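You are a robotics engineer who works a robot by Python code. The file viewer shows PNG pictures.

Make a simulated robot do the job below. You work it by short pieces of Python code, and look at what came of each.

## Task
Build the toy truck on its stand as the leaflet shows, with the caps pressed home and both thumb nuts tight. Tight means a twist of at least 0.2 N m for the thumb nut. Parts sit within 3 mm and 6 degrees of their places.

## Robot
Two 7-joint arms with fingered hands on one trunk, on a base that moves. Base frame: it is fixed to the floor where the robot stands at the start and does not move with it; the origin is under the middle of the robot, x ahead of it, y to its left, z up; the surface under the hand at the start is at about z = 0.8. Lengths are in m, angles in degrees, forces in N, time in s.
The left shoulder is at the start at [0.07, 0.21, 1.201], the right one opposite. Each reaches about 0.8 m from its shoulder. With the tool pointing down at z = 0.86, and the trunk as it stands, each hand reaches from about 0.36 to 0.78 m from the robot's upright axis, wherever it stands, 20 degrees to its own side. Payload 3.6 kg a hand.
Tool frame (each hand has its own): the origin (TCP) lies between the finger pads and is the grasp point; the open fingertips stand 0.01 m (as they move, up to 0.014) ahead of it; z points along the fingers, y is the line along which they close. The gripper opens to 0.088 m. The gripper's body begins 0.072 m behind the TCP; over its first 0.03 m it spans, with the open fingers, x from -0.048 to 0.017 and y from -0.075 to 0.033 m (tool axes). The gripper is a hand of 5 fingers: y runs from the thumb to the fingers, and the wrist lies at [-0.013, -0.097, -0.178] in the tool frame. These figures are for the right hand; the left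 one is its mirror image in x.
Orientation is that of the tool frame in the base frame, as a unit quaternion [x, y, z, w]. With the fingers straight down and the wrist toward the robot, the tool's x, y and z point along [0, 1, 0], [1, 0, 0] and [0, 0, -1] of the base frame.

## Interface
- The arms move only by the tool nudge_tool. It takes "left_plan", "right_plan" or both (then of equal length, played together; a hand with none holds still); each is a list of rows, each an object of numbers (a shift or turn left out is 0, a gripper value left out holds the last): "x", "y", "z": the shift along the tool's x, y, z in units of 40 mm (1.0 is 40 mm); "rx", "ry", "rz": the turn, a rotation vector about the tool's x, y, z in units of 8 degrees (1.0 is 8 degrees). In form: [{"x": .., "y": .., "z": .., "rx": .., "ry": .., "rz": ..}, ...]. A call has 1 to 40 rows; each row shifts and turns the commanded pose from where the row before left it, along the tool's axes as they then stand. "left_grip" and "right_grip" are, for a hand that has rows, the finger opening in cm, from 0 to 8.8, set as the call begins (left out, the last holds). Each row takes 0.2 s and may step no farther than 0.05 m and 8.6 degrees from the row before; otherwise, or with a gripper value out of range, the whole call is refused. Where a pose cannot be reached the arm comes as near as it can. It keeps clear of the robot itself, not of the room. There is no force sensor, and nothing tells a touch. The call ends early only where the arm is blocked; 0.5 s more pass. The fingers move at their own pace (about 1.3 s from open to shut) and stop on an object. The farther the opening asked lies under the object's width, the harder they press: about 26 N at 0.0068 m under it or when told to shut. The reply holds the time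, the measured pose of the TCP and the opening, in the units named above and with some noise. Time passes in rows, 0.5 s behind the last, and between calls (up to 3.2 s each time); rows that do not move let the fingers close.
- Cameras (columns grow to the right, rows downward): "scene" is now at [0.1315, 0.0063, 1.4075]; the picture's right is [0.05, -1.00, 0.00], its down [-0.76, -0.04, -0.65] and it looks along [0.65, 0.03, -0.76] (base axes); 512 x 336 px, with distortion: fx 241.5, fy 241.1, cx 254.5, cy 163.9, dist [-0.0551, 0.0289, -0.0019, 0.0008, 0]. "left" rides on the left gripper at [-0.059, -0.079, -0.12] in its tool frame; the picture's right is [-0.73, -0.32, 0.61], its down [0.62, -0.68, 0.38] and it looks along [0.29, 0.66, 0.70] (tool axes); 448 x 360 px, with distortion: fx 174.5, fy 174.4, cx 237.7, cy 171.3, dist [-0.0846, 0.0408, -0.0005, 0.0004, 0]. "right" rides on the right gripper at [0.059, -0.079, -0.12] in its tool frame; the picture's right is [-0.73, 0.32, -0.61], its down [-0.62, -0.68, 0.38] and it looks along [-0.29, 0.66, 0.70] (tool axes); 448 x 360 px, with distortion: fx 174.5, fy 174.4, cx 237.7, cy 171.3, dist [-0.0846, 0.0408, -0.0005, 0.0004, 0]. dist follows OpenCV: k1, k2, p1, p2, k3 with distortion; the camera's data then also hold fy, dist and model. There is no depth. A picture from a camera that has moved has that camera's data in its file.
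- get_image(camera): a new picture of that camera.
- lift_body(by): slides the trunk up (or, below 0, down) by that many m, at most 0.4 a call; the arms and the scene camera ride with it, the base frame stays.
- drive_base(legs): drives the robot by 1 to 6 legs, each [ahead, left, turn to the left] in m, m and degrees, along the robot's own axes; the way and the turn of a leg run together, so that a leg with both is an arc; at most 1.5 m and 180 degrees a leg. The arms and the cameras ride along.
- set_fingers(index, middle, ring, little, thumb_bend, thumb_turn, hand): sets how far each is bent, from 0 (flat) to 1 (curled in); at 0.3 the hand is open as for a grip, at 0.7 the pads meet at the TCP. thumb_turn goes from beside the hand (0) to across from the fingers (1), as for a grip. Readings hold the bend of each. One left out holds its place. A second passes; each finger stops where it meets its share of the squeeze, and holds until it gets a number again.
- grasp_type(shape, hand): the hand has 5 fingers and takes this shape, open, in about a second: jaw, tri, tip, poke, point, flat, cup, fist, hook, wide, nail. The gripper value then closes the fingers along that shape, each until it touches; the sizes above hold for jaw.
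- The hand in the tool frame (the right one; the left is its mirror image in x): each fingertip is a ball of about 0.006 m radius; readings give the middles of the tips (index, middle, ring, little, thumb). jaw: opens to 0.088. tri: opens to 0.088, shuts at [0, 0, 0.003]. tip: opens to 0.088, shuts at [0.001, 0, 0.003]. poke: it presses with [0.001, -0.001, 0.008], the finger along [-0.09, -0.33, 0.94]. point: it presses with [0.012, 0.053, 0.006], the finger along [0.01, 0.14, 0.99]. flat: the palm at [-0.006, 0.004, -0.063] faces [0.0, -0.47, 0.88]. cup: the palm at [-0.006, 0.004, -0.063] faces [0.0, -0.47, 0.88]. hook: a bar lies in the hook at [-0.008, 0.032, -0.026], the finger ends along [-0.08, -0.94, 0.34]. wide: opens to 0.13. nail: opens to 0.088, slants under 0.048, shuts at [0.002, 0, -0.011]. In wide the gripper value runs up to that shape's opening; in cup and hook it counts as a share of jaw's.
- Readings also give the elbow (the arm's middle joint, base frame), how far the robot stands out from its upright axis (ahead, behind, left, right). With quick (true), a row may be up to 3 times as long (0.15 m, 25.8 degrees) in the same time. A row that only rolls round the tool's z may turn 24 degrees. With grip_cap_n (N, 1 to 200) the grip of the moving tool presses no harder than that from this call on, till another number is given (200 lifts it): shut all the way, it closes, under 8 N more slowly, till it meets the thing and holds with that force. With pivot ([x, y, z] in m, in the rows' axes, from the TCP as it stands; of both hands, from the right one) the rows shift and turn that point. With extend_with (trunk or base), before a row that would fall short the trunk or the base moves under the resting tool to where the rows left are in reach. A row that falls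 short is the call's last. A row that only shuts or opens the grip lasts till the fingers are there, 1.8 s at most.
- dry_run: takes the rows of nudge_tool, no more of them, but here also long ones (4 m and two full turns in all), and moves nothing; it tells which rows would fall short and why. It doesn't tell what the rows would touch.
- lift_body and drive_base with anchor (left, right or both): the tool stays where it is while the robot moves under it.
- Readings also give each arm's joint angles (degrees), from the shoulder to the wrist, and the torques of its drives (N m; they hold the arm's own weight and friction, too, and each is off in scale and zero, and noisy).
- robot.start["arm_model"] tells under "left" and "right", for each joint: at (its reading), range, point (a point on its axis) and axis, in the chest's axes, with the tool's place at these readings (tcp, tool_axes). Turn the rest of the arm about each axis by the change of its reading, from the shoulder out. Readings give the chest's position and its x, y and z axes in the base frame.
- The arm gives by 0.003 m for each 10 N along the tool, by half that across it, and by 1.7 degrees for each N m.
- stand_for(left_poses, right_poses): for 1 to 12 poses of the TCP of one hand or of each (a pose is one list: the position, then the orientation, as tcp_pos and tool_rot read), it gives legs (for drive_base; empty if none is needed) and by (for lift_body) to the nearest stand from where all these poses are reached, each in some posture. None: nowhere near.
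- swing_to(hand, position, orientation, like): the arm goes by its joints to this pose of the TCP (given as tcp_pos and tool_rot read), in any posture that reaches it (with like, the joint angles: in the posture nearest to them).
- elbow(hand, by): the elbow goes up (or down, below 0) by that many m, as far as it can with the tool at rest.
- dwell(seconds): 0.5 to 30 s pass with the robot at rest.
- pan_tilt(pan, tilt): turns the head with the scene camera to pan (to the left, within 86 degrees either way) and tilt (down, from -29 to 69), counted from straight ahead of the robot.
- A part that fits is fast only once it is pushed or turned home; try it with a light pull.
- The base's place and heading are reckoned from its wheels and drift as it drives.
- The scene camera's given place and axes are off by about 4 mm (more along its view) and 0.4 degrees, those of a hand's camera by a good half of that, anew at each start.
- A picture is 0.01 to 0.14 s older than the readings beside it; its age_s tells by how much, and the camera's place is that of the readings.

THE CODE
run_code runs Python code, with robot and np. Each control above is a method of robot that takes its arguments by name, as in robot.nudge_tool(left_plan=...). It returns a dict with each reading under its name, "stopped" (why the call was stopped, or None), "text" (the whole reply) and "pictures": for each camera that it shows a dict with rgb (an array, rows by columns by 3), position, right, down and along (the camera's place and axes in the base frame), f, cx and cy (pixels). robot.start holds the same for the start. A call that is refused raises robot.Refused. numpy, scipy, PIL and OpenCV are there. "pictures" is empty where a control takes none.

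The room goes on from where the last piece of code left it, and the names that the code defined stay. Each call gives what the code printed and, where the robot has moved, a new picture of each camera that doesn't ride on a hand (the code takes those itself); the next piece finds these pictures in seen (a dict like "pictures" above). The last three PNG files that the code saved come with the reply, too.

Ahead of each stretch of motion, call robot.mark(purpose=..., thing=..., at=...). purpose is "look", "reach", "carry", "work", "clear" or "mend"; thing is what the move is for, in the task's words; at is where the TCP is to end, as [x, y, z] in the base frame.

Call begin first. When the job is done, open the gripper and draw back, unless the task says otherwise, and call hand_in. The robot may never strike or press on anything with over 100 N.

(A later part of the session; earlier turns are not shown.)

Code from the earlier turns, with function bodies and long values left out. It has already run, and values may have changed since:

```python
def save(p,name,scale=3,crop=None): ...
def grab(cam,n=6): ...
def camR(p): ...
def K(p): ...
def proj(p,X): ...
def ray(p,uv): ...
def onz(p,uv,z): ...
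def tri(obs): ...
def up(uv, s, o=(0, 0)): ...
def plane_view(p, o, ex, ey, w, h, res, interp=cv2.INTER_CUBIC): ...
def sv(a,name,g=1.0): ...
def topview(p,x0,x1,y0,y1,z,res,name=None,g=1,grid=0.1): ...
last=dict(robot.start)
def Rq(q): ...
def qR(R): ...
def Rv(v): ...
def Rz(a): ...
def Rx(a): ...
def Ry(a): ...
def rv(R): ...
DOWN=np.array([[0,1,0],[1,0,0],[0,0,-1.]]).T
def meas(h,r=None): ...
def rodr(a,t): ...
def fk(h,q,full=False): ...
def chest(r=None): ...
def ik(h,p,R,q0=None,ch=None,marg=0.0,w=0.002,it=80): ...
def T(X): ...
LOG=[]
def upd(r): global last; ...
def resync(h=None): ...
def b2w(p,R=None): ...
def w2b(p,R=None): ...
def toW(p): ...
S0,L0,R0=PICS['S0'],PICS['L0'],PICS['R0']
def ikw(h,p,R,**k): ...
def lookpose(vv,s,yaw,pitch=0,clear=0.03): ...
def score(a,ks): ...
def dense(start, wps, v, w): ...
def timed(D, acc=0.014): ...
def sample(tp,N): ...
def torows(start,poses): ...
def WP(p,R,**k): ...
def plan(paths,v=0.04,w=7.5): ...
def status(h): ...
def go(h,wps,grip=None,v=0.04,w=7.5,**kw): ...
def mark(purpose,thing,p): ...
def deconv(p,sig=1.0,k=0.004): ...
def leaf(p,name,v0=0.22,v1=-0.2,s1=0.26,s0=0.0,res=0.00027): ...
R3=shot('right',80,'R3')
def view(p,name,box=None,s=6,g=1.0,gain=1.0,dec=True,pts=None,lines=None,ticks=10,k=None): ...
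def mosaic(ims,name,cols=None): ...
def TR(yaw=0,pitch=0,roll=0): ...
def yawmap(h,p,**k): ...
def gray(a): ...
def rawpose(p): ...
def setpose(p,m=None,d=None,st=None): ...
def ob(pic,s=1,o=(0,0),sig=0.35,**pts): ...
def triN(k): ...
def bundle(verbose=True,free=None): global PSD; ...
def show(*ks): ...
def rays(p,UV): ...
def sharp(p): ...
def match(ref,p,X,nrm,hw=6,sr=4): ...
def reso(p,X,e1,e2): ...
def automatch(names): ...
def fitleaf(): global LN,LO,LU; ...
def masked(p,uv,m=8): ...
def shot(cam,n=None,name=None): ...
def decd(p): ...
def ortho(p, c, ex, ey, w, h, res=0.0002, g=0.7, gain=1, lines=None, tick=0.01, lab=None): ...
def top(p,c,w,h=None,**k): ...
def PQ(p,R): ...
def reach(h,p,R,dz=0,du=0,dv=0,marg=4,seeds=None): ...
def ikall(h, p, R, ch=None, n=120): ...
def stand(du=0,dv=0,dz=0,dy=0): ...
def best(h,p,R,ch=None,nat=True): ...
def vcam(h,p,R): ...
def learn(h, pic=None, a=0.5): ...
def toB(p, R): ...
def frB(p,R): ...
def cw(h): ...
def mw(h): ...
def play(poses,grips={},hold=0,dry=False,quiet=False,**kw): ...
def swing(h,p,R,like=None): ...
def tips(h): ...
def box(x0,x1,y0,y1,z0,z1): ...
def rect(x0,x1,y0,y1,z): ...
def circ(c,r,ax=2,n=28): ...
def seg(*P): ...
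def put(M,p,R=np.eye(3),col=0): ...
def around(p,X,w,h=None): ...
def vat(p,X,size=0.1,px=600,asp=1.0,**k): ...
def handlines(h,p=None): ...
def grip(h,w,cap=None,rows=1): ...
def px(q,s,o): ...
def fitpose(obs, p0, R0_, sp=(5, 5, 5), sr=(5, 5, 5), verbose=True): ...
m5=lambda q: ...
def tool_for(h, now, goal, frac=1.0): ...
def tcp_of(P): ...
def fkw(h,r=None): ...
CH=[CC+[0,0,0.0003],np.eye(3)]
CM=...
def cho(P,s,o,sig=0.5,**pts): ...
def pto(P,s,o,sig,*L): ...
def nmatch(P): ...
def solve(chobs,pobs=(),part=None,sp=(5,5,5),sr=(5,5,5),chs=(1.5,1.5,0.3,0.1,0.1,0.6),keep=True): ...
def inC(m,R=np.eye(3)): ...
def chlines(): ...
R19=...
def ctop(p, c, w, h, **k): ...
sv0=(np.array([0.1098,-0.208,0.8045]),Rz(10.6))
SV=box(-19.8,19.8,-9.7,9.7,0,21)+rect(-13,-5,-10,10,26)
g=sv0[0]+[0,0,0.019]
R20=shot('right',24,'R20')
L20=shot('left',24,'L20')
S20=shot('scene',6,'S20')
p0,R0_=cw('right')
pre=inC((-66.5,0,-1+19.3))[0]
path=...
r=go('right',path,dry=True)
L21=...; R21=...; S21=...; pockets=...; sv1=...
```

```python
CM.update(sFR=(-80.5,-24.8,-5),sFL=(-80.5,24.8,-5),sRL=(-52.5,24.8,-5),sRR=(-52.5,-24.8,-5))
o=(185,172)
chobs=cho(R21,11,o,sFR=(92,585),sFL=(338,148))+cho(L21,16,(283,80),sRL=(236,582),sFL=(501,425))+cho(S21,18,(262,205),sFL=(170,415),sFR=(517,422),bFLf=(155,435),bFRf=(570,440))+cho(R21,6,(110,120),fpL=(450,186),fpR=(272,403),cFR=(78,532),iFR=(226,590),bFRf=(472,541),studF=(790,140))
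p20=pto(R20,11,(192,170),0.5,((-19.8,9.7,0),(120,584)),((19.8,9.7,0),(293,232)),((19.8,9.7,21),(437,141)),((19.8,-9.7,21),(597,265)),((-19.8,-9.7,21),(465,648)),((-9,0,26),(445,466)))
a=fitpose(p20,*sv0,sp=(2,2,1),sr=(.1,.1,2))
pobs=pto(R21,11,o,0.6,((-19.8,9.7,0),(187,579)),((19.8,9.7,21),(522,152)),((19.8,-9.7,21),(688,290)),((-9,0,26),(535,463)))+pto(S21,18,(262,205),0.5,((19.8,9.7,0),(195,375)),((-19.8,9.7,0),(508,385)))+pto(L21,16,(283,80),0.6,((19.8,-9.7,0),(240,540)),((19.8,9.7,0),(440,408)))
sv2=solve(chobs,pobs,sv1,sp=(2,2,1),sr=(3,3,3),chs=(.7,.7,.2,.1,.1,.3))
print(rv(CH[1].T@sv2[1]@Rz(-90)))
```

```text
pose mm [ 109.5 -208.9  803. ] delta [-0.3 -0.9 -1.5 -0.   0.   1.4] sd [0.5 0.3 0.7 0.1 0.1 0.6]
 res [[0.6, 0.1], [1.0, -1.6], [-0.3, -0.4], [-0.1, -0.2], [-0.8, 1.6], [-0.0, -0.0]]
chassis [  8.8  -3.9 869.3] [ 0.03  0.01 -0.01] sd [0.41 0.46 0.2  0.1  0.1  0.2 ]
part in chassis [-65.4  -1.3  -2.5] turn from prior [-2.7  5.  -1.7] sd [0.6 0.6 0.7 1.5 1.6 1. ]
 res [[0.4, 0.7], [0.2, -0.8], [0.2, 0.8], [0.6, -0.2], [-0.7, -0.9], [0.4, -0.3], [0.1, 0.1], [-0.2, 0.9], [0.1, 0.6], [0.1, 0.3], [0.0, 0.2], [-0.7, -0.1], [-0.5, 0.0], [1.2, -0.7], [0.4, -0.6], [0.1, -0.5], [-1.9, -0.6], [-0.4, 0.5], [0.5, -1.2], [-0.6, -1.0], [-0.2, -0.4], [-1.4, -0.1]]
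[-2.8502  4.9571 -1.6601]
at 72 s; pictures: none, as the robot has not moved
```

```python
pa,Ra=tool_for('right',sv2,inC((-66.5,0,-3),Rz(90)),0.7)
pb=pa+[0,0,-0.0118]
go('right',[WP(pa,Ra,v=0.003,r=0),WP(pb,Ra,v=0.003)]); tips('right'); print(last['right_joint torques'],R21['read']['right_joint torques'])
R22=shot('right',20,'R22'); S22=shot('scene',6,'S22'); automatch(['S22']); bundle(False)
SV=box(-20,20,-9.7,9.7,0,22)+rect(-12.5,-5.5,-9,9,27)
ex=inC((-66.5,0,-15),Rz(90))
mosaic([view(R22,None,(185,172,260,250),9,g=0.5,gain=1.2,lines=put(SV,*ex)),view(S22,None,(262,205,300,240),18,g=0.6,lines=put(SV,*ex))],'a.png')
```

```text
right tcp [-0.0595 -0.0035  0.8782] err mm [-0.3 -0.3  2.7] deg [ 0.1 -0.   0.1] w 0.0326 q [80.6, 45.3, -106.1, 113.8, 91.0, -35.2, -31.7]
tri 0.0326 bend [0.57, 0.58, 1.0, 1.0, 0.55, 1.0] tips [[7.5, 20.5, 3.5], [-6.6, 20.0, 2.1], [-20.2, -3.8, -55.4], [-30.8, -5.2, -60.3], [-0.2, -23.6, 2.8]]
[11.49, 1.24, 4.85, -0.73, -0.27, 0.13, -0.07] [13.61, 1.1, 5.79, 1.57, 0.29, 0.34, 0.06]
at 73 s; pictures: scene, a.png
```

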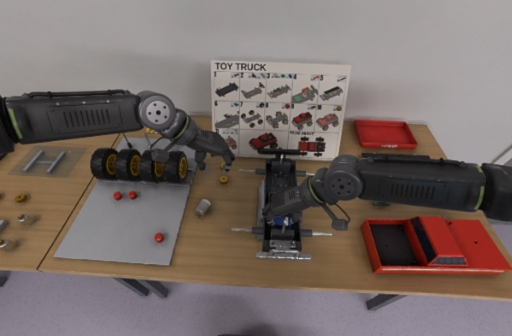

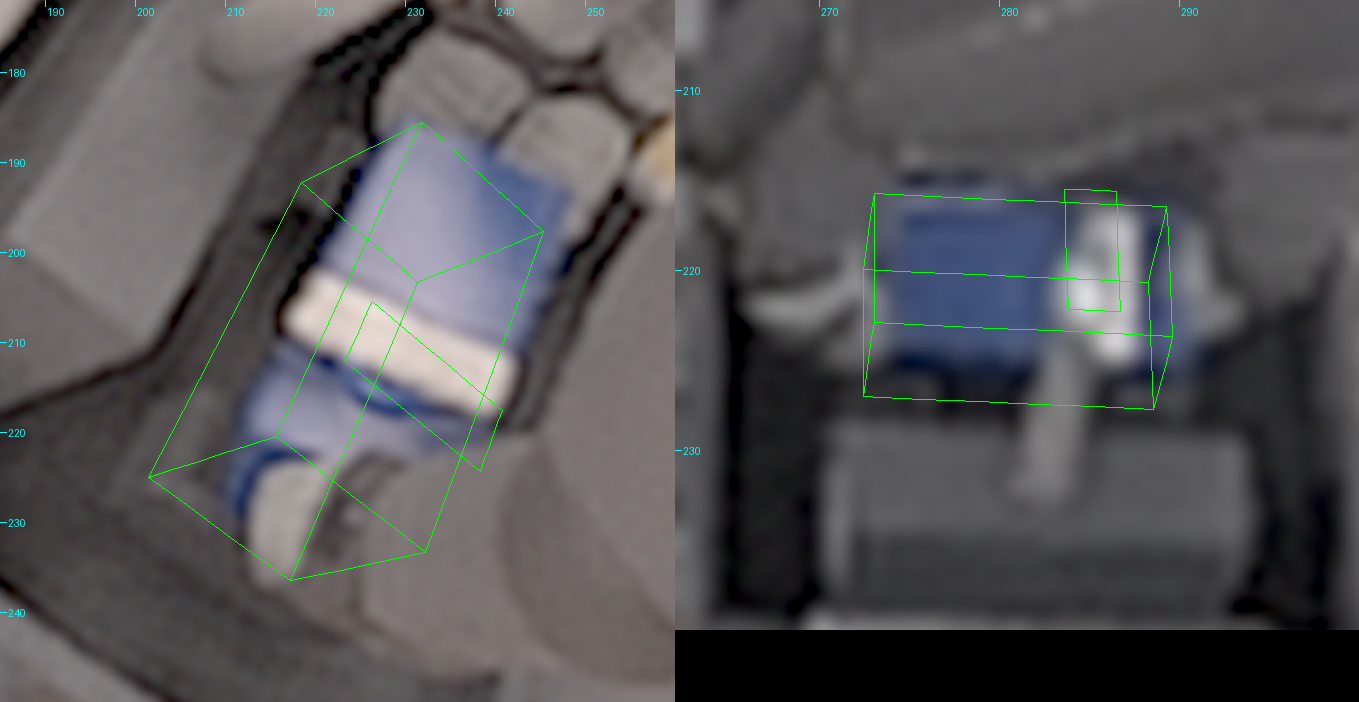

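```python
L22=shot('left',30,'L22'); automatch(['L22']); bundle(False)
o=(185,172)
pobs=pto(R22,9,o,0.8,((20,9.7,22),(385,115)),((20,-9.7,22),(572,192)),((-9,0,27),(398,345)),((-20,9.7,22),(222,500)))+pto(S22,18,(262,205),0.5,((-9,0,27),(440,282)),((20,9.7,22),(205,365)),((20,-9.7,22),(225,212)))
sv3=fitpose(pobs,*inC((-60,0,-10),Ry(-25)@Rz(90)),sp=(5,3,5),sr=(4,30,4)); print(rv(sv3[1]@Rz(-90)))
for m in [(0,9.7,0),(0,-9.7,0)]: print((sv3[0]+sv3[1]@np.array(m)/1000-CH[0])*1000)
mosaic([vat(P,sv3[0]+[0,0,0.01],0.08,510,1,g=0.5,gain=1.2) for P in (R22,L22,S22)]+[vat(P,sv3[0]+[0,0,0.01],0.08,510,1,g=0.5,gain=1.2,lines=put(SV,*sv3)+pockets()) for P in (R22,L22,S22)],'a.png',3)
```

```text
pose mm [-48.7  -4.9 862.4] delta [  2.5  -1.1   3.1   2.9 -11.2   3.8] sd [1.3 1.1 1.4 1.9 3.8 1.1]
 res [[-0.2, 1.2], [-1.3, -1.3], [-1.4, 2.8], [2.0, -3.7], [0.3, 0.1], [1.0, -0.8], [-0.1, -0.4]]
[  3.7301 -36.1616   3.1335]
[-65.3212  -1.3663 -12.5743]
[-49.6843  -0.7609  -1.1079]
at 73 s; pictures: a.png
```

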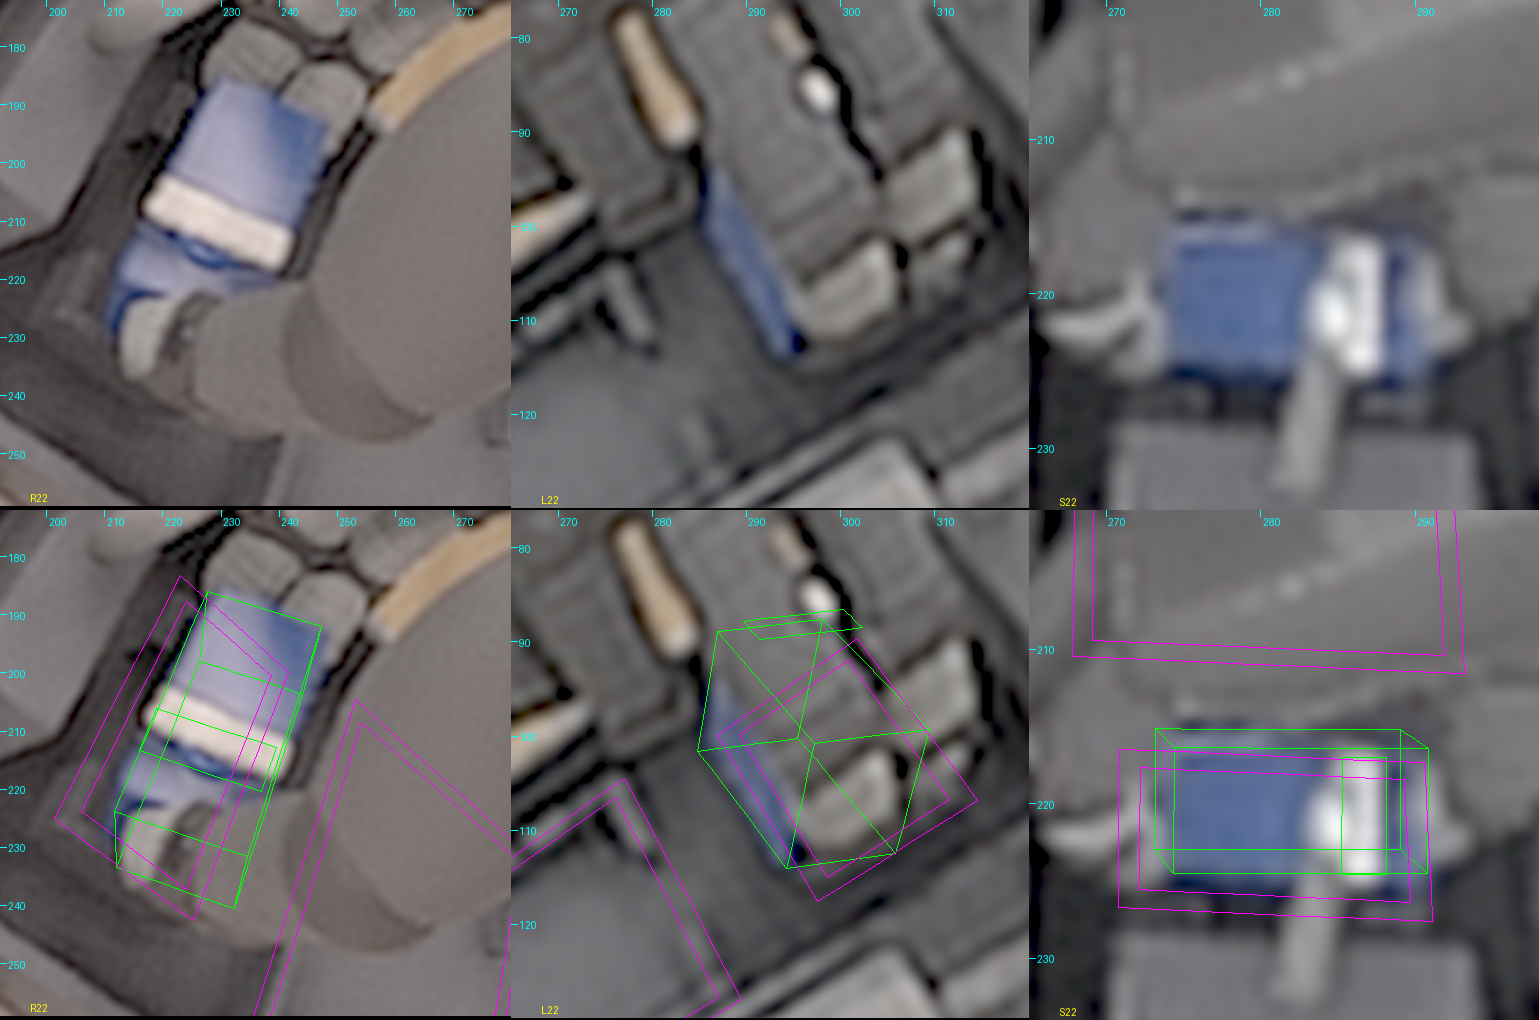

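```python
def svpose(xf,zf,th,y=-0.3):
    R=Ry(-th)@Rz(90); e=inC((xf,y,zf))[0]; return e-R@np.array([0,0.0097,0]),R
W_=[]
for xf,zf,th in [(-66,-9.5,36),(-73,-9.3,29),(-76.0,-9,17),(-76.3,-9,6)]:
    p,R=tool_for('right',sv3,svpose(xf,zf,th),1.0); W_.append(WP(p+[0,0,0.0021],R,v=0.004,w=4,r=0.002))
print([np.round((w['p']-cw('right')[0])*1000,1) for w in W_],best('right',W_[-1]['p'],W_[-1]['R']))
mark('mend','servo',W_[-1]['p'])
go('right',W_); tips('right'); print(last['right_joint torques'])
R23=shot('right',20,'R23'); S23=shot('scene',6,'S23'); L23=shot('left',30,'L23'); automatch(['S23','L23']); bundle(False)
ex=svpose(-76.3,-9,6)
mosaic([vat(P,sv3[0]+[-0.005,0,0.01],0.08,510,1,g=0.5,gain=1.2) for P in (R23,L23,S23)]+[vat(P,sv3[0]+[-0.005,0,0.01],0.08,510,1,g=0.5,gain=1.2,lines=put(SV,*ex)+pockets()) for P in (R23,L23,S23)],'a.png',3)
```

```text
[array([-0.4,  2.1,  5.1]), array([-5.2,  2.1,  5.4]), array([-4.2,  2.1,  5.3]), array([-1.1,  2.1,  4.3])] (29, [85, 33, -113, 91, 134, -52, -46], [-0.13, -0.31, 1.16])
right tcp [-0.0588 -0.0006  0.8809] err mm [1.4 0.6 1.2] deg [ 0.1 -0.1  0.3] w 0.0319 q [75.7, 35.9, -99.5, 91.4, 122.1, -58.1, -40.3]
tri 0.0319 bend [0.57, 0.57, 1.0, 1.0, 0.57, 1.0] tips [[6.9, 20.6, 3.1], [-6.8, 21.5, 3.7], [-20.2, -3.8, -55.4], [-30.8, -5.2, -60.3], [-0.8, -24.1, 1.8]]
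[13.32, 0.12, 5.68, 1.88, 1.01, -0.43, 0.14]
at 76 s; pictures: scene, a.png
```

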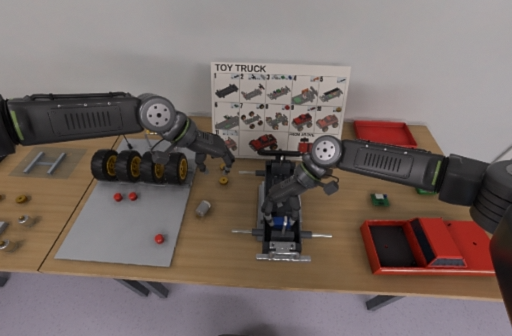

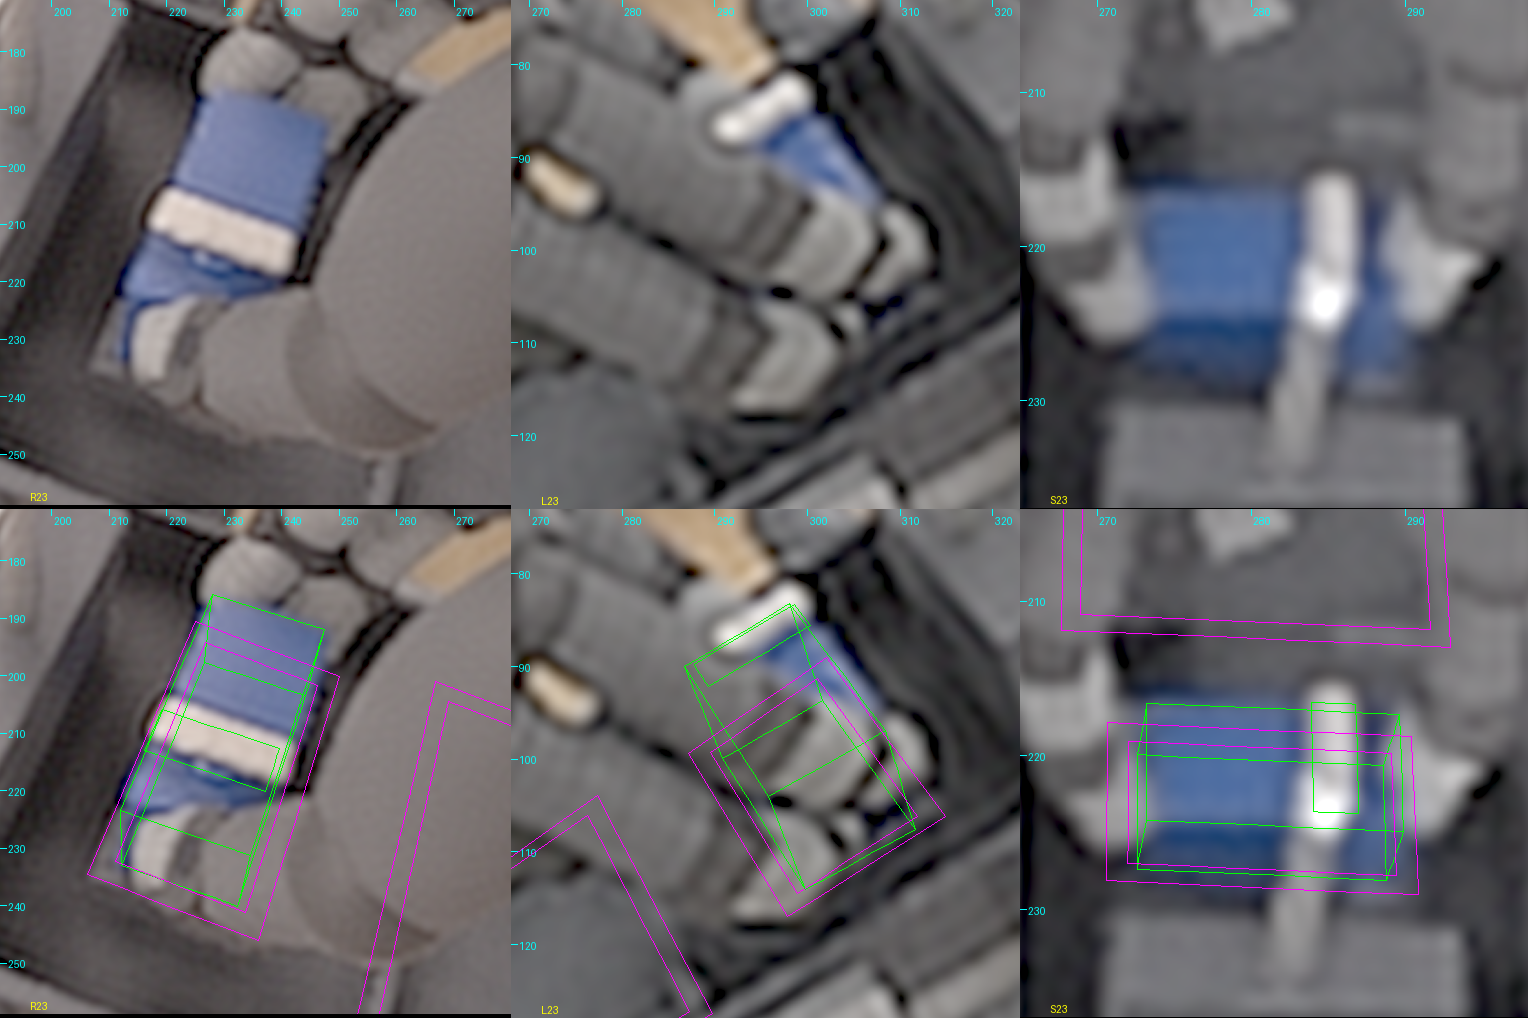

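```python
p,R=tool_for('right',ex,svpose(-76.3,-12,2),1.0)
mark('carry','servo',p)
go('right',[WP(p,R,v=0.002)],quiet=True); print(last['right_joint torques'])
mark('clear','servo',p+[0,0,0.03])
grip('right',4.7)
R24=shot('right',20,'R24'); S24=shot('scene',6,'S24'); L24=shot('left',20,'L24'); automatch(['S24','L24']); bundle(False)
ex=inC((-66.5,0,-13),Rz(90))
mosaic([vat(P,sv3[0]+[-0.005,0,0.01],0.08,510,1,g=0.5,gain=1.2) for P in (R24,L24,S24)]+[vat(P,sv3[0]+[-0.005,0,0.01],0.08,510,1,g=0.5,gain=1.2,lines=put(SV,*ex)+pockets()) for P in (R24,L24,S24)],'a.png',3)
```

```text
[12.85, 0.45, 4.74, 2.01, 0.8, -0.7, 0.11]
right tcp [-0.0593 -0.0019  0.8772] err mm [-0.5 -0.7  1. ] deg [-0.2 -0.1 -0. ] w 0.0472 q [74.3, 34.1, -98.8, 87.2, 125.0, -61.6, -41.3]
tri 0.0472 bend [0.49, 0.49, 0.96, 0.97, 0.48, 1.0] tips [[6.9, 28.7, 3.3], [-6.8, 29.3, 3.1], [-21.3, -5.5, -47.1], [-31.4, -6.9, -52.8], [-0.4, -31.0, 2.8]]
at 78 s; pictures: scene, a.png
```

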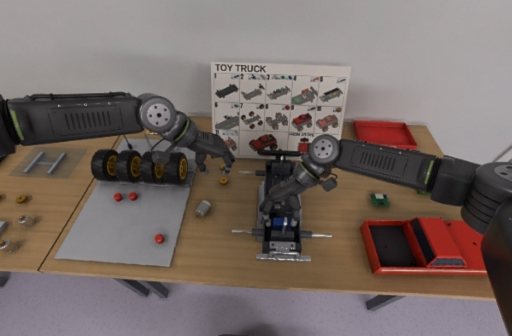

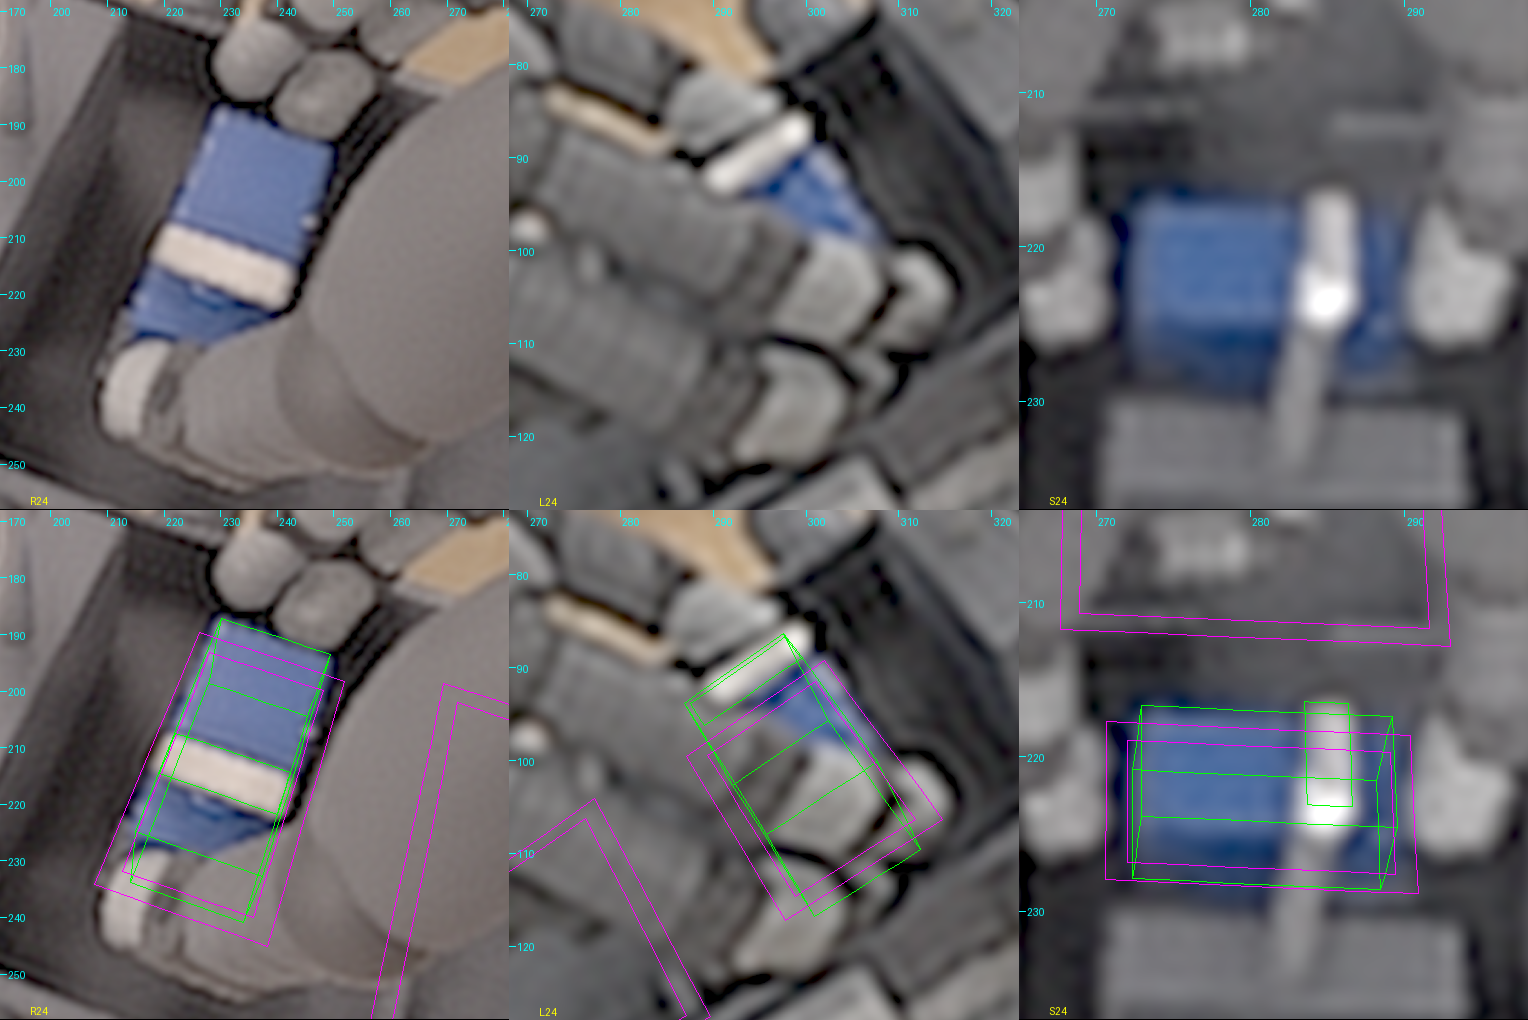

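```python
p0,R0_=cw('right')
bt0=(np.array([0.1155,-0.460,0.8035]),Rz(2))
hv=bt0[0]+[0,0,0.05]
mark('reach','battery',hv)
go('right',[WP(p0+[0.008,0,0.03],R0_,v=0.012)],quiet=True)
path=[WP(p0+[0.03,-0.02,0.07],Ry(15)@TR(85),r=0.03),WP((0.07,-0.25,0.95),TR(35),r=0.08),WP(hv+[0,0,0.04],TR(3),r=0.03),WP(hv,TR(2),v=0.02)]
go('right',path,grip=6.4); tips('right')
R25=shot('right',24,'R25'); S25=shot('scene',8,'S25'); L25=shot('left',30,'L25'); automatch(['R25','S25','L25']); bundle(False)
BT=box(-24.5,24.5,-28,28,0,12)
mosaic([vat(P,bt0[0],0.12,760,1,g=0.7,lines=put(BT,*bt0)) for P in (R25,S25)],'a.png',2)
mosaic([vat(P,ex[0]+[0,0,0.01],0.08,600,1,g=0.5,gain=1.2,lines=put(SV,*ex)+pockets()) for P in (L25,S25)],'b.png',2)
```

```text
right tcp [ 0.1181 -0.4597  0.8553] err mm [2.6 0.3 1.8] deg [-0.1 -0.2  0.1] w 0.0641 q [73.9, 62.6, -100.1, 57.9, 107.0, -28.7, -15.3]
tri 0.0641 bend [0.41, 0.42, 0.95, 0.97, 0.41, 0.99] tips [[7.7, 37.9, 3.0], [-7.0, 37.6, 2.9], [-21.3, -5.5, -47.1], [-30.2, -7.1, -52.4], [0.0, -39.8, 3.0]]
at 84 s; pictures: scene, a.png, b.png
```

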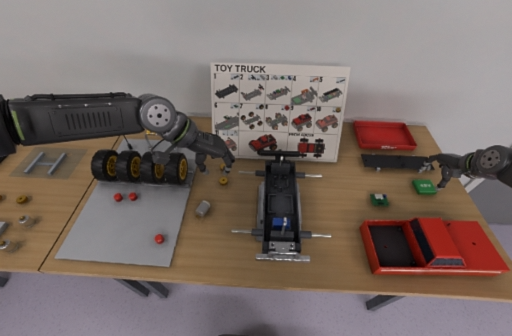

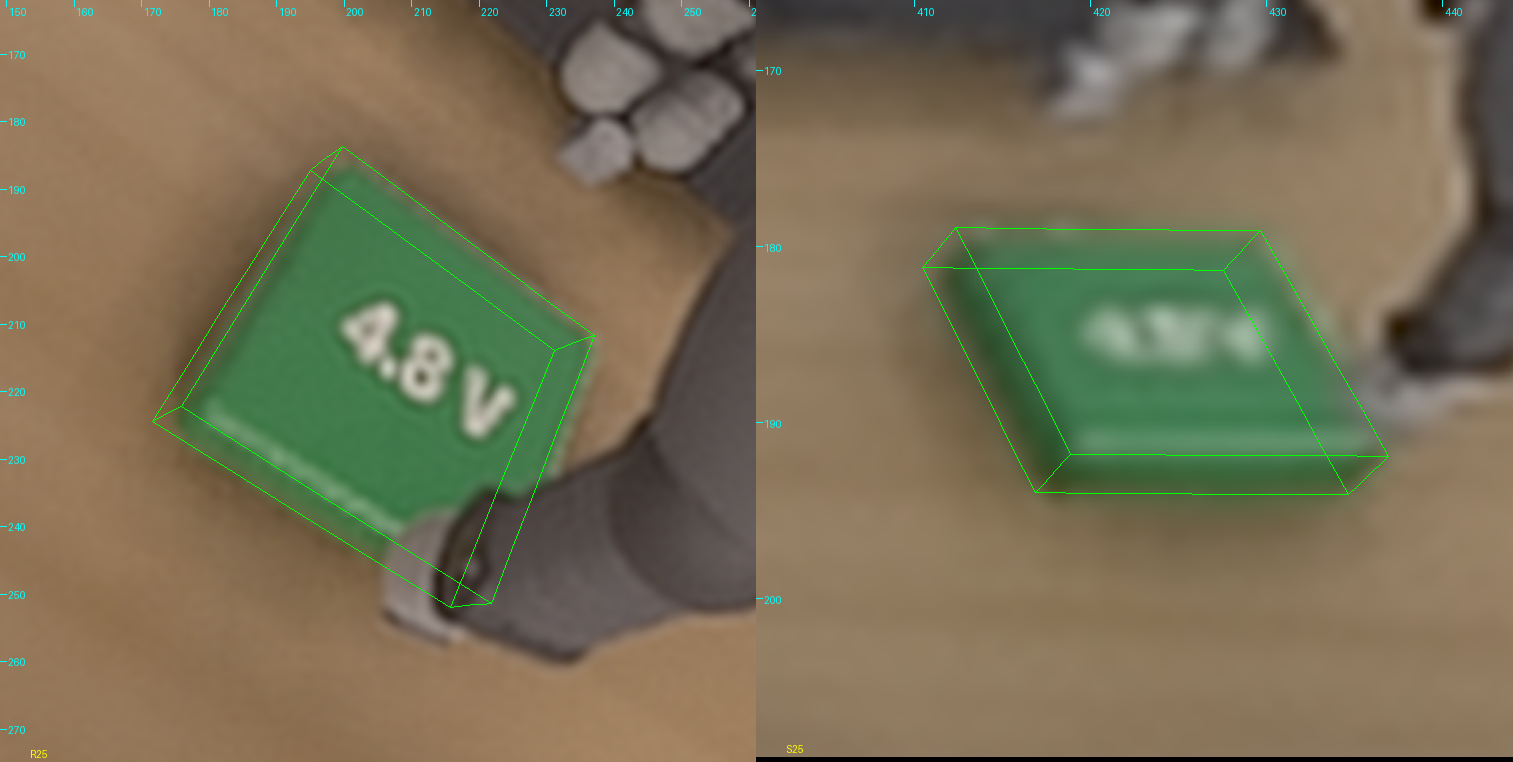

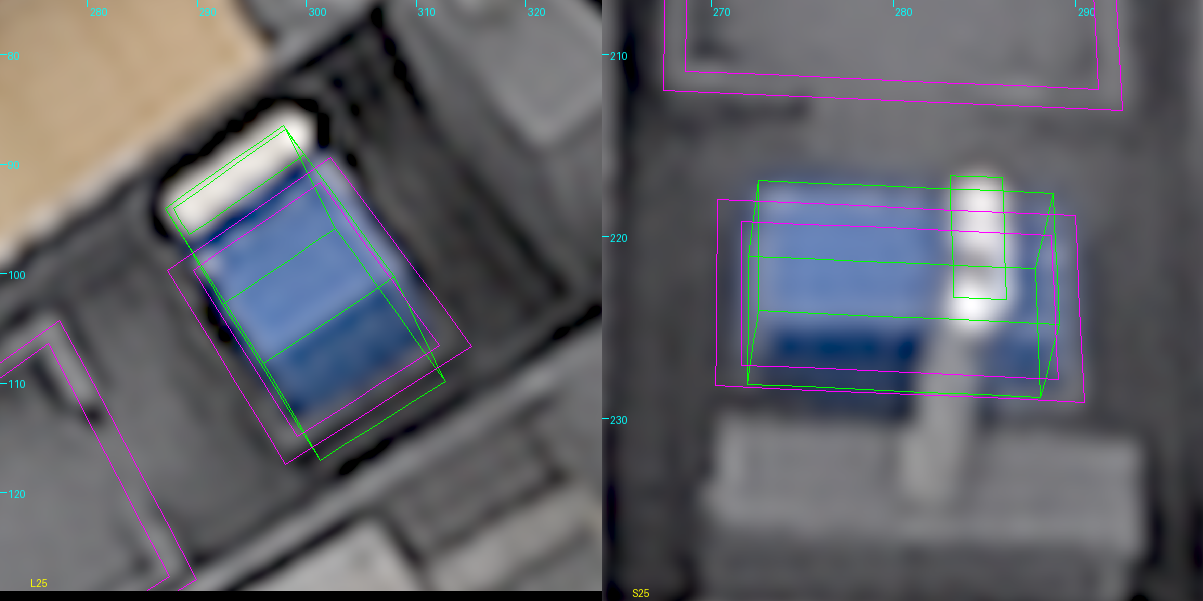

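```python
mosaic([top(P,(0.115,-0.46,0.8135),0.075,0.075,res=0.000195,g=0.8,tick=0.005) for P in (R25,R3,S25,R0)],'a.png',4)
mosaic([ctop(P,(-5,0,-6),0.075,0.08,res=0.000195,g=0.5,gain=1.3,tick=0.005) for P in (R21,R24,L25,S25)],'b.png',4)
view(R25,'c.png',s=2.5,g=0.7,ticks=20)
```

```text
at 84 s; pictures: a.png, b.png, c.png
```

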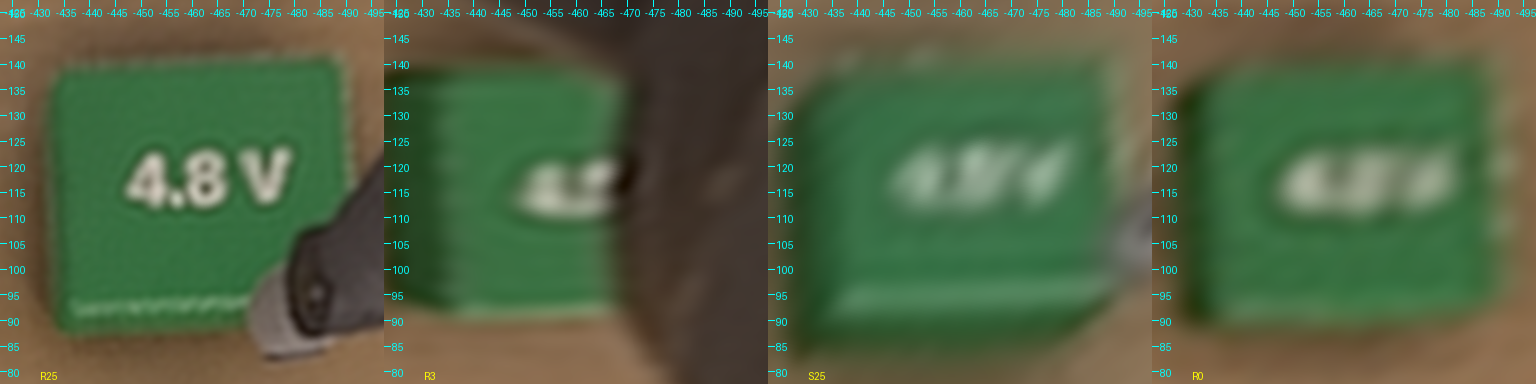

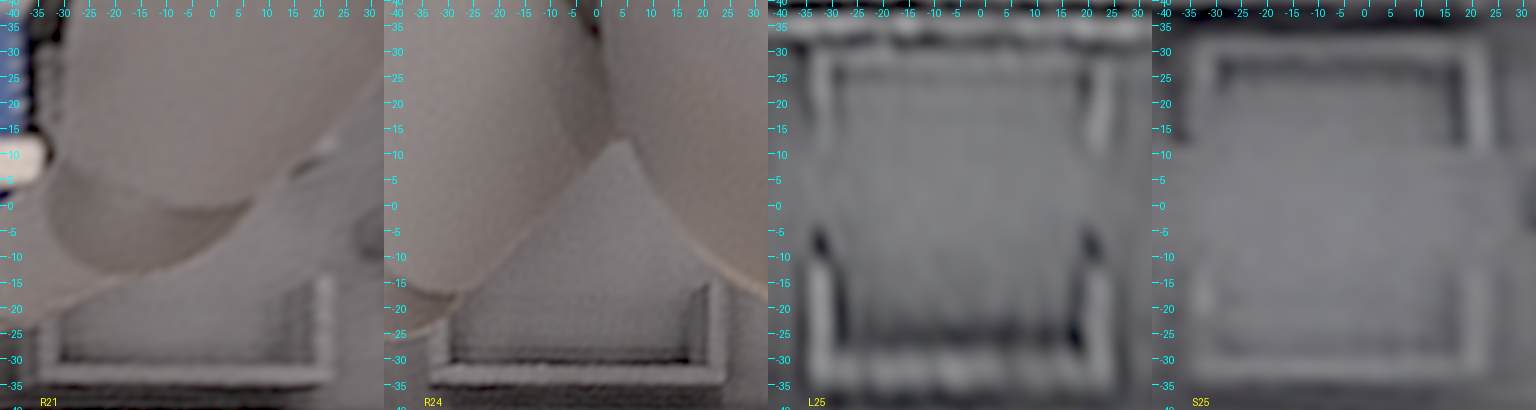

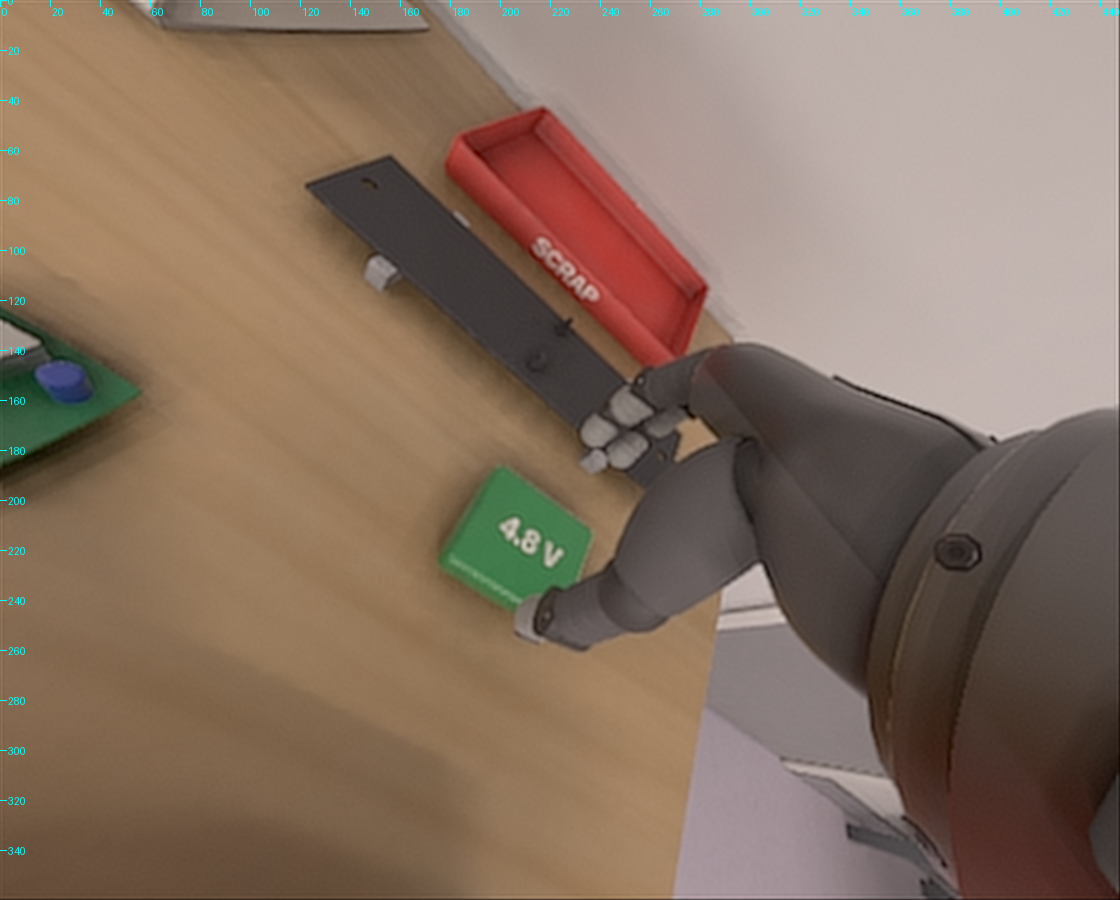

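```python
e=tcp_of(R25)[0]-cw('right')[0]; print(e)
bt0=(np.array([0.1157,-0.4613,0.8033]),Rz(2.3)); BT=box(-24.7,24.7,-28.3,28.3,0,11)
g=bt0[0]+[0,0,0.0102]-e*[0.7,0.7,0.5]
mark('reach','battery',g)
go('right',[WP(g+[0,0,0.012],TR(2.3),v=0.012),WP(g,TR(2.3),v=0.005)],quiet=True)
R26=shot('right',16,'R26'); status('right'); print(last['right_joint torques'],R25['read']['right_joint torques'])
grip('right',0,16)
R27=shot('right',16,'R27'); S27=shot('scene',6,'S27'); automatch(['S27'])
mosaic([vat(P,bt0[0],0.1,510,1,g=0.7,lines=put(BT,*bt0)) for P in (R26,R27,S27)],'a.png',3)
```

```text
[0.002  0.0008 0.002 ]
right tcp [ 0.1158 -0.4616  0.8152] err mm [1.4 0.3 2.7] deg [ 0.1 -0.1  0.3] w 0.0641 q [65.8, 58.5, -94.7, 50.2, 113.9, -26.9, -25.3]
[12.27, 4.69, 4.36, -0.76, 0.36, 0.31, 0.0] [13.0, 4.0, 4.42, -0.52, 0.17, 0.36, 0.08]
right tcp [ 0.1156 -0.462   0.8149] err mm [ 1.2 -0.1  2.4] deg [ 0.  -0.2  0.2] w 0.0444 q [65.7, 58.5, -94.6, 50.1, 113.9, -26.9, -25.3]
tri 0.0444 bend [0.51, 0.51, 0.97, 0.98, 0.49, 1.0] tips [[7.4, 27.1, 3.1], [-8.4, 26.6, 2.9], [-21.2, -6.1, -49.2], [-30.1, -7.8, -54.4], [-0.1, -29.5, 3.2]]
at 87 s; pictures: scene, a.png
```

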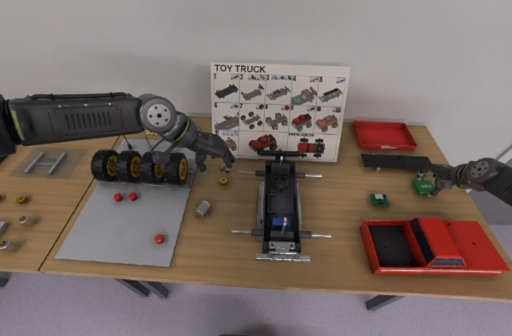

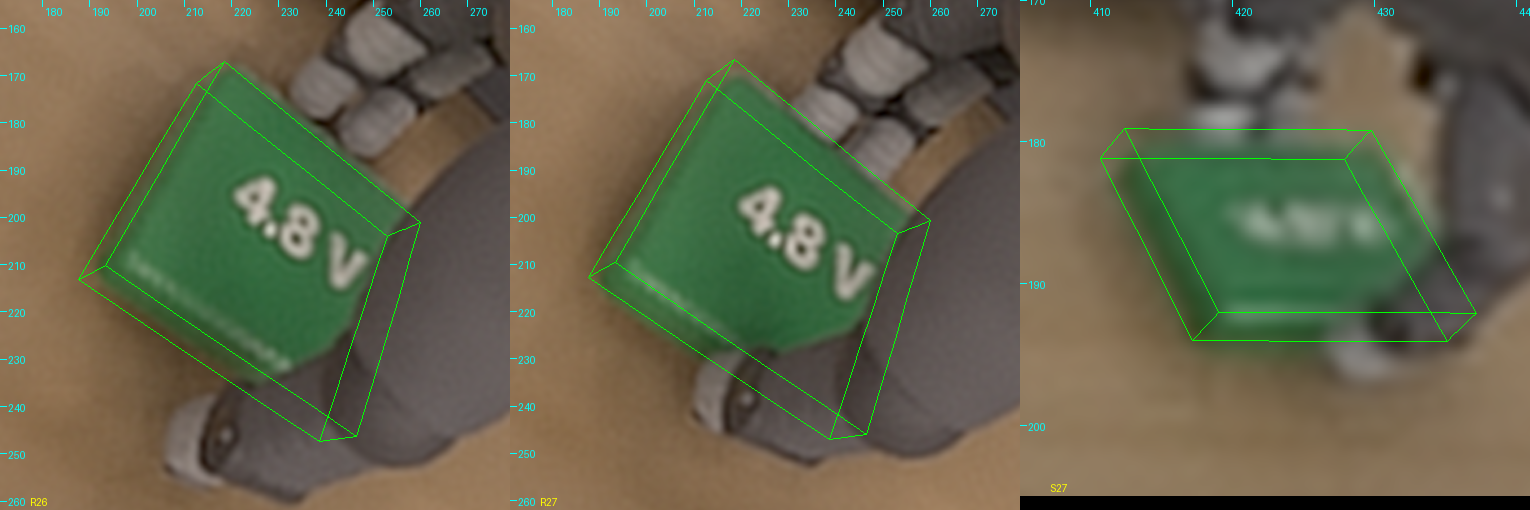

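```python
p0,R0_=cw('right')
pre=inC((-5+1.3,-0.5,-1.5+11.6))[0]
path=[WP(p0+[0,0,0.012],R0_,v=0.005,r=0),WP(p0+[0,0.01,0.08],TR(2),v=0.02,r=0.04),WP((0.05,-0.2,0.935),TR(1),r=0.06),WP(pre+[0,0,0.045],TR(0),r=0.03,v=0.035),WP(pre,TR(0),v=0.012)]
r=go('right',path,dry=True)
if 'every row' in r['text']:
    mark('carry','battery',pre)
    go('right',path); tips('right')
    R28=shot('right',30,'R28'); L28=shot('left',30,'L28'); S28=shot('scene',6,'S28'); automatch(['R28','L28','S28']); bundle(['R28','L28'])
    h=tcp_of(R28); bt1=(h[0]+h[1]@[0,-0.0013,0.0116],h[1]@DOWN.T)
    mosaic([view(R28,None,(165,140,285,270),7,g=0.55),view(L28,None,(238,88,300,145),11,g=0.55,gain=1.2)],'a.png')
    mosaic([vat(P,bt1[0],0.11,510,1,g=0.6,lines=put(BT,*bt1)+pockets()) for P in (R28,L28,S28)],'b.png')
```

```text
23 rows: every row is in reach
right tcp [ 0.0059 -0.0047  0.8794] err mm [ 0.8 -0.3  0. ] deg [0.1 0.1 0.2] w 0.0 q [88.7, 28.1, -117.2, 116.0, 36.3, -71.2, 105.6]
tri 0.0 bend [0.71, 0.75, 1.0, 1.0, 0.7, 1.0] tips [[5.3, -0.4, 1.9], [-7.9, -7.7, -1.9], [-20.7, -3.9, -53.8], [-31.3, -5.3, -58.1], [-1.1, 7.4, -2.2]]
scene [ 5.85 -1.95 -4.82  0.14  0.17 -0.36] +- [0.92 1.27 1.06 0.08 0.06 0.04]
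left [ 0.73  0.69  1.99 -0.23 -0.   -0.24] +- [0.73 0.53 0.85 0.04 0.03 0.04]
right [ 0.05 -1.26 -2.87  0.06  0.22  0.49] +- [0.68 0.56 0.92 0.05 0.04 0.05]
{0: array([ 0.05, -2.45, -0.37]), 2: array([-0.14,  0.17,  0.01])}
R28 27 med 0.13 [-0.04 -0.09  0.39  0.01 -0.   -0.01] []
L28 8 med 0.05 [ 0.14 -0.09 -0.02 -0.   -0.    0.  ] []
at 117 s; pictures: scene, a.png, b.png
```

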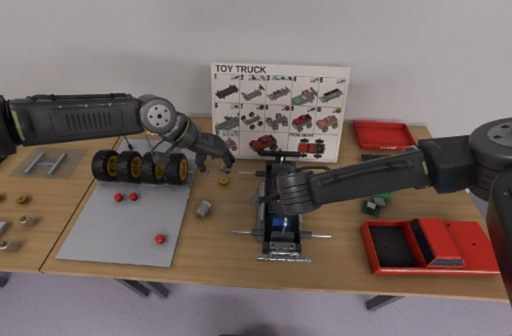

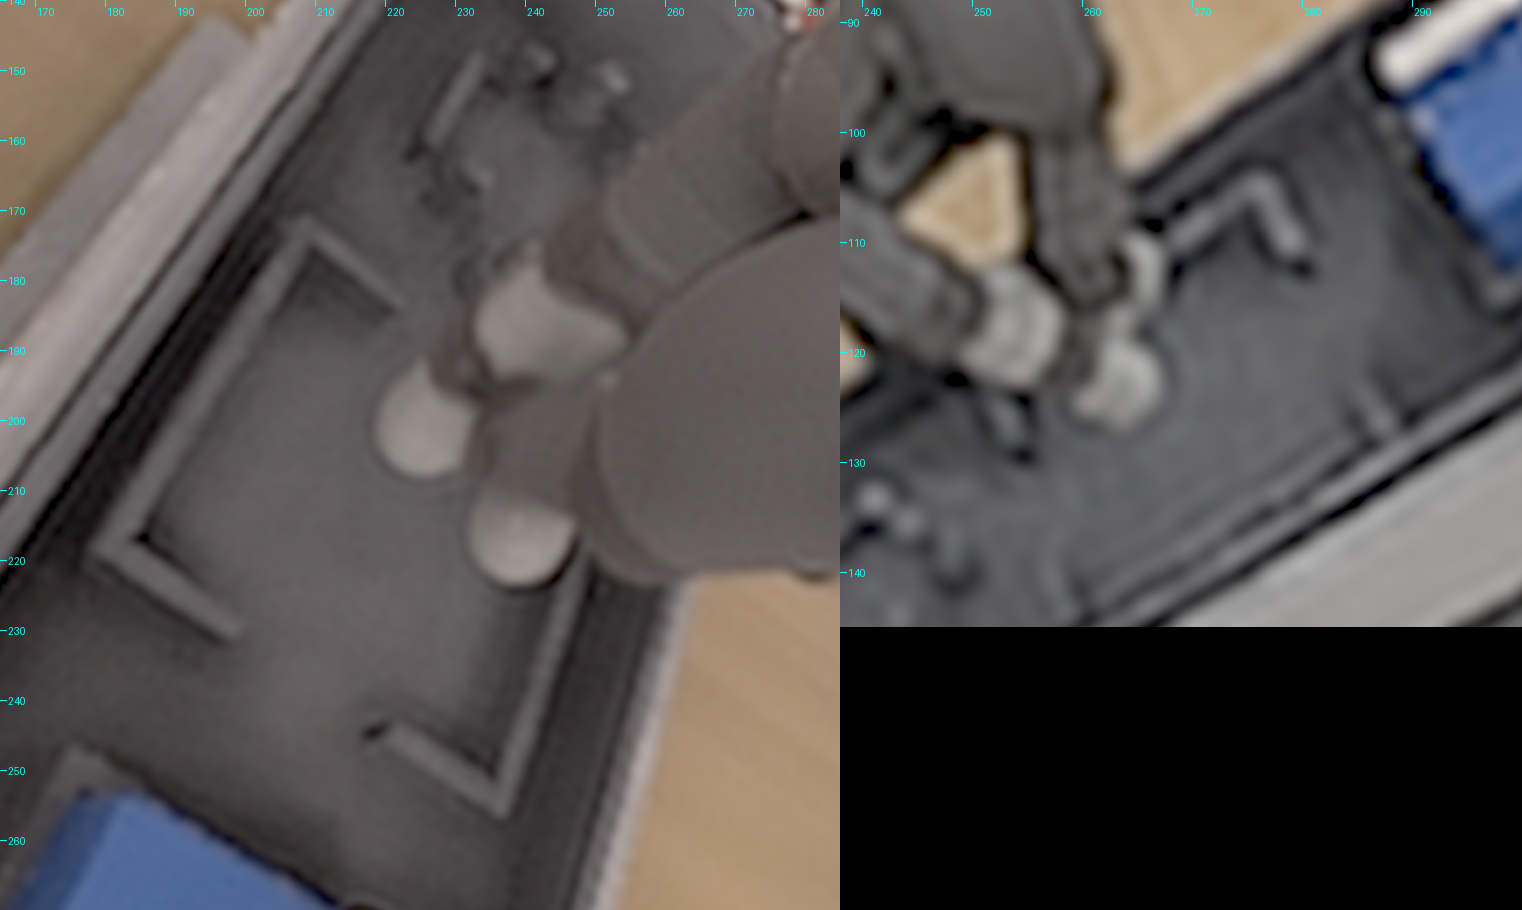

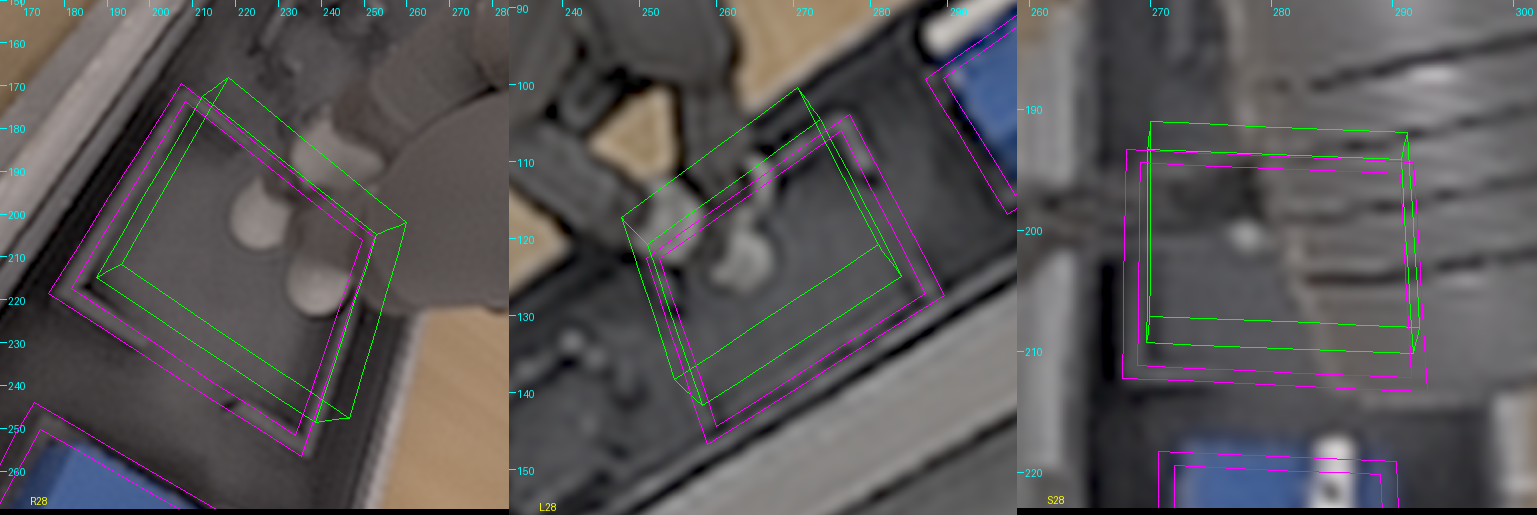

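```python
print([ (l['t']) for l in LOG[-4:]]); print(LOG[-1]['text'][:300])
view(S28,'a.png',(345,170,425,240),14,g=0.7)
mosaic([view(L28,None,(205,55,260,105),13,g=0.7),view(L25,None,(205,55,260,105),13,g=0.7)],'b.png')
```

```text
[84.5, 86.0, 87.5, 93.6]
t: 93.6
left_tcp_pos: [0.6355, 0.2898, 0.9549]
left_tool_rot: [0.999, -0.044, 0.0, 0.0]
left_grip_width: 0.0311
left_shape: tri
left_bend: [0.56, 0.55, 0.95, 0.96, 0.56, 1.0]
left_fingertips: [[-0.006, 0.0228, 0.0035], [0.0069, 0.0215, 0.0045], [0.0212, -0.0064, -0.0464], [0.0299, -0.0072, -0.0517],
at 117 s; pictures: a.png, b.png
```

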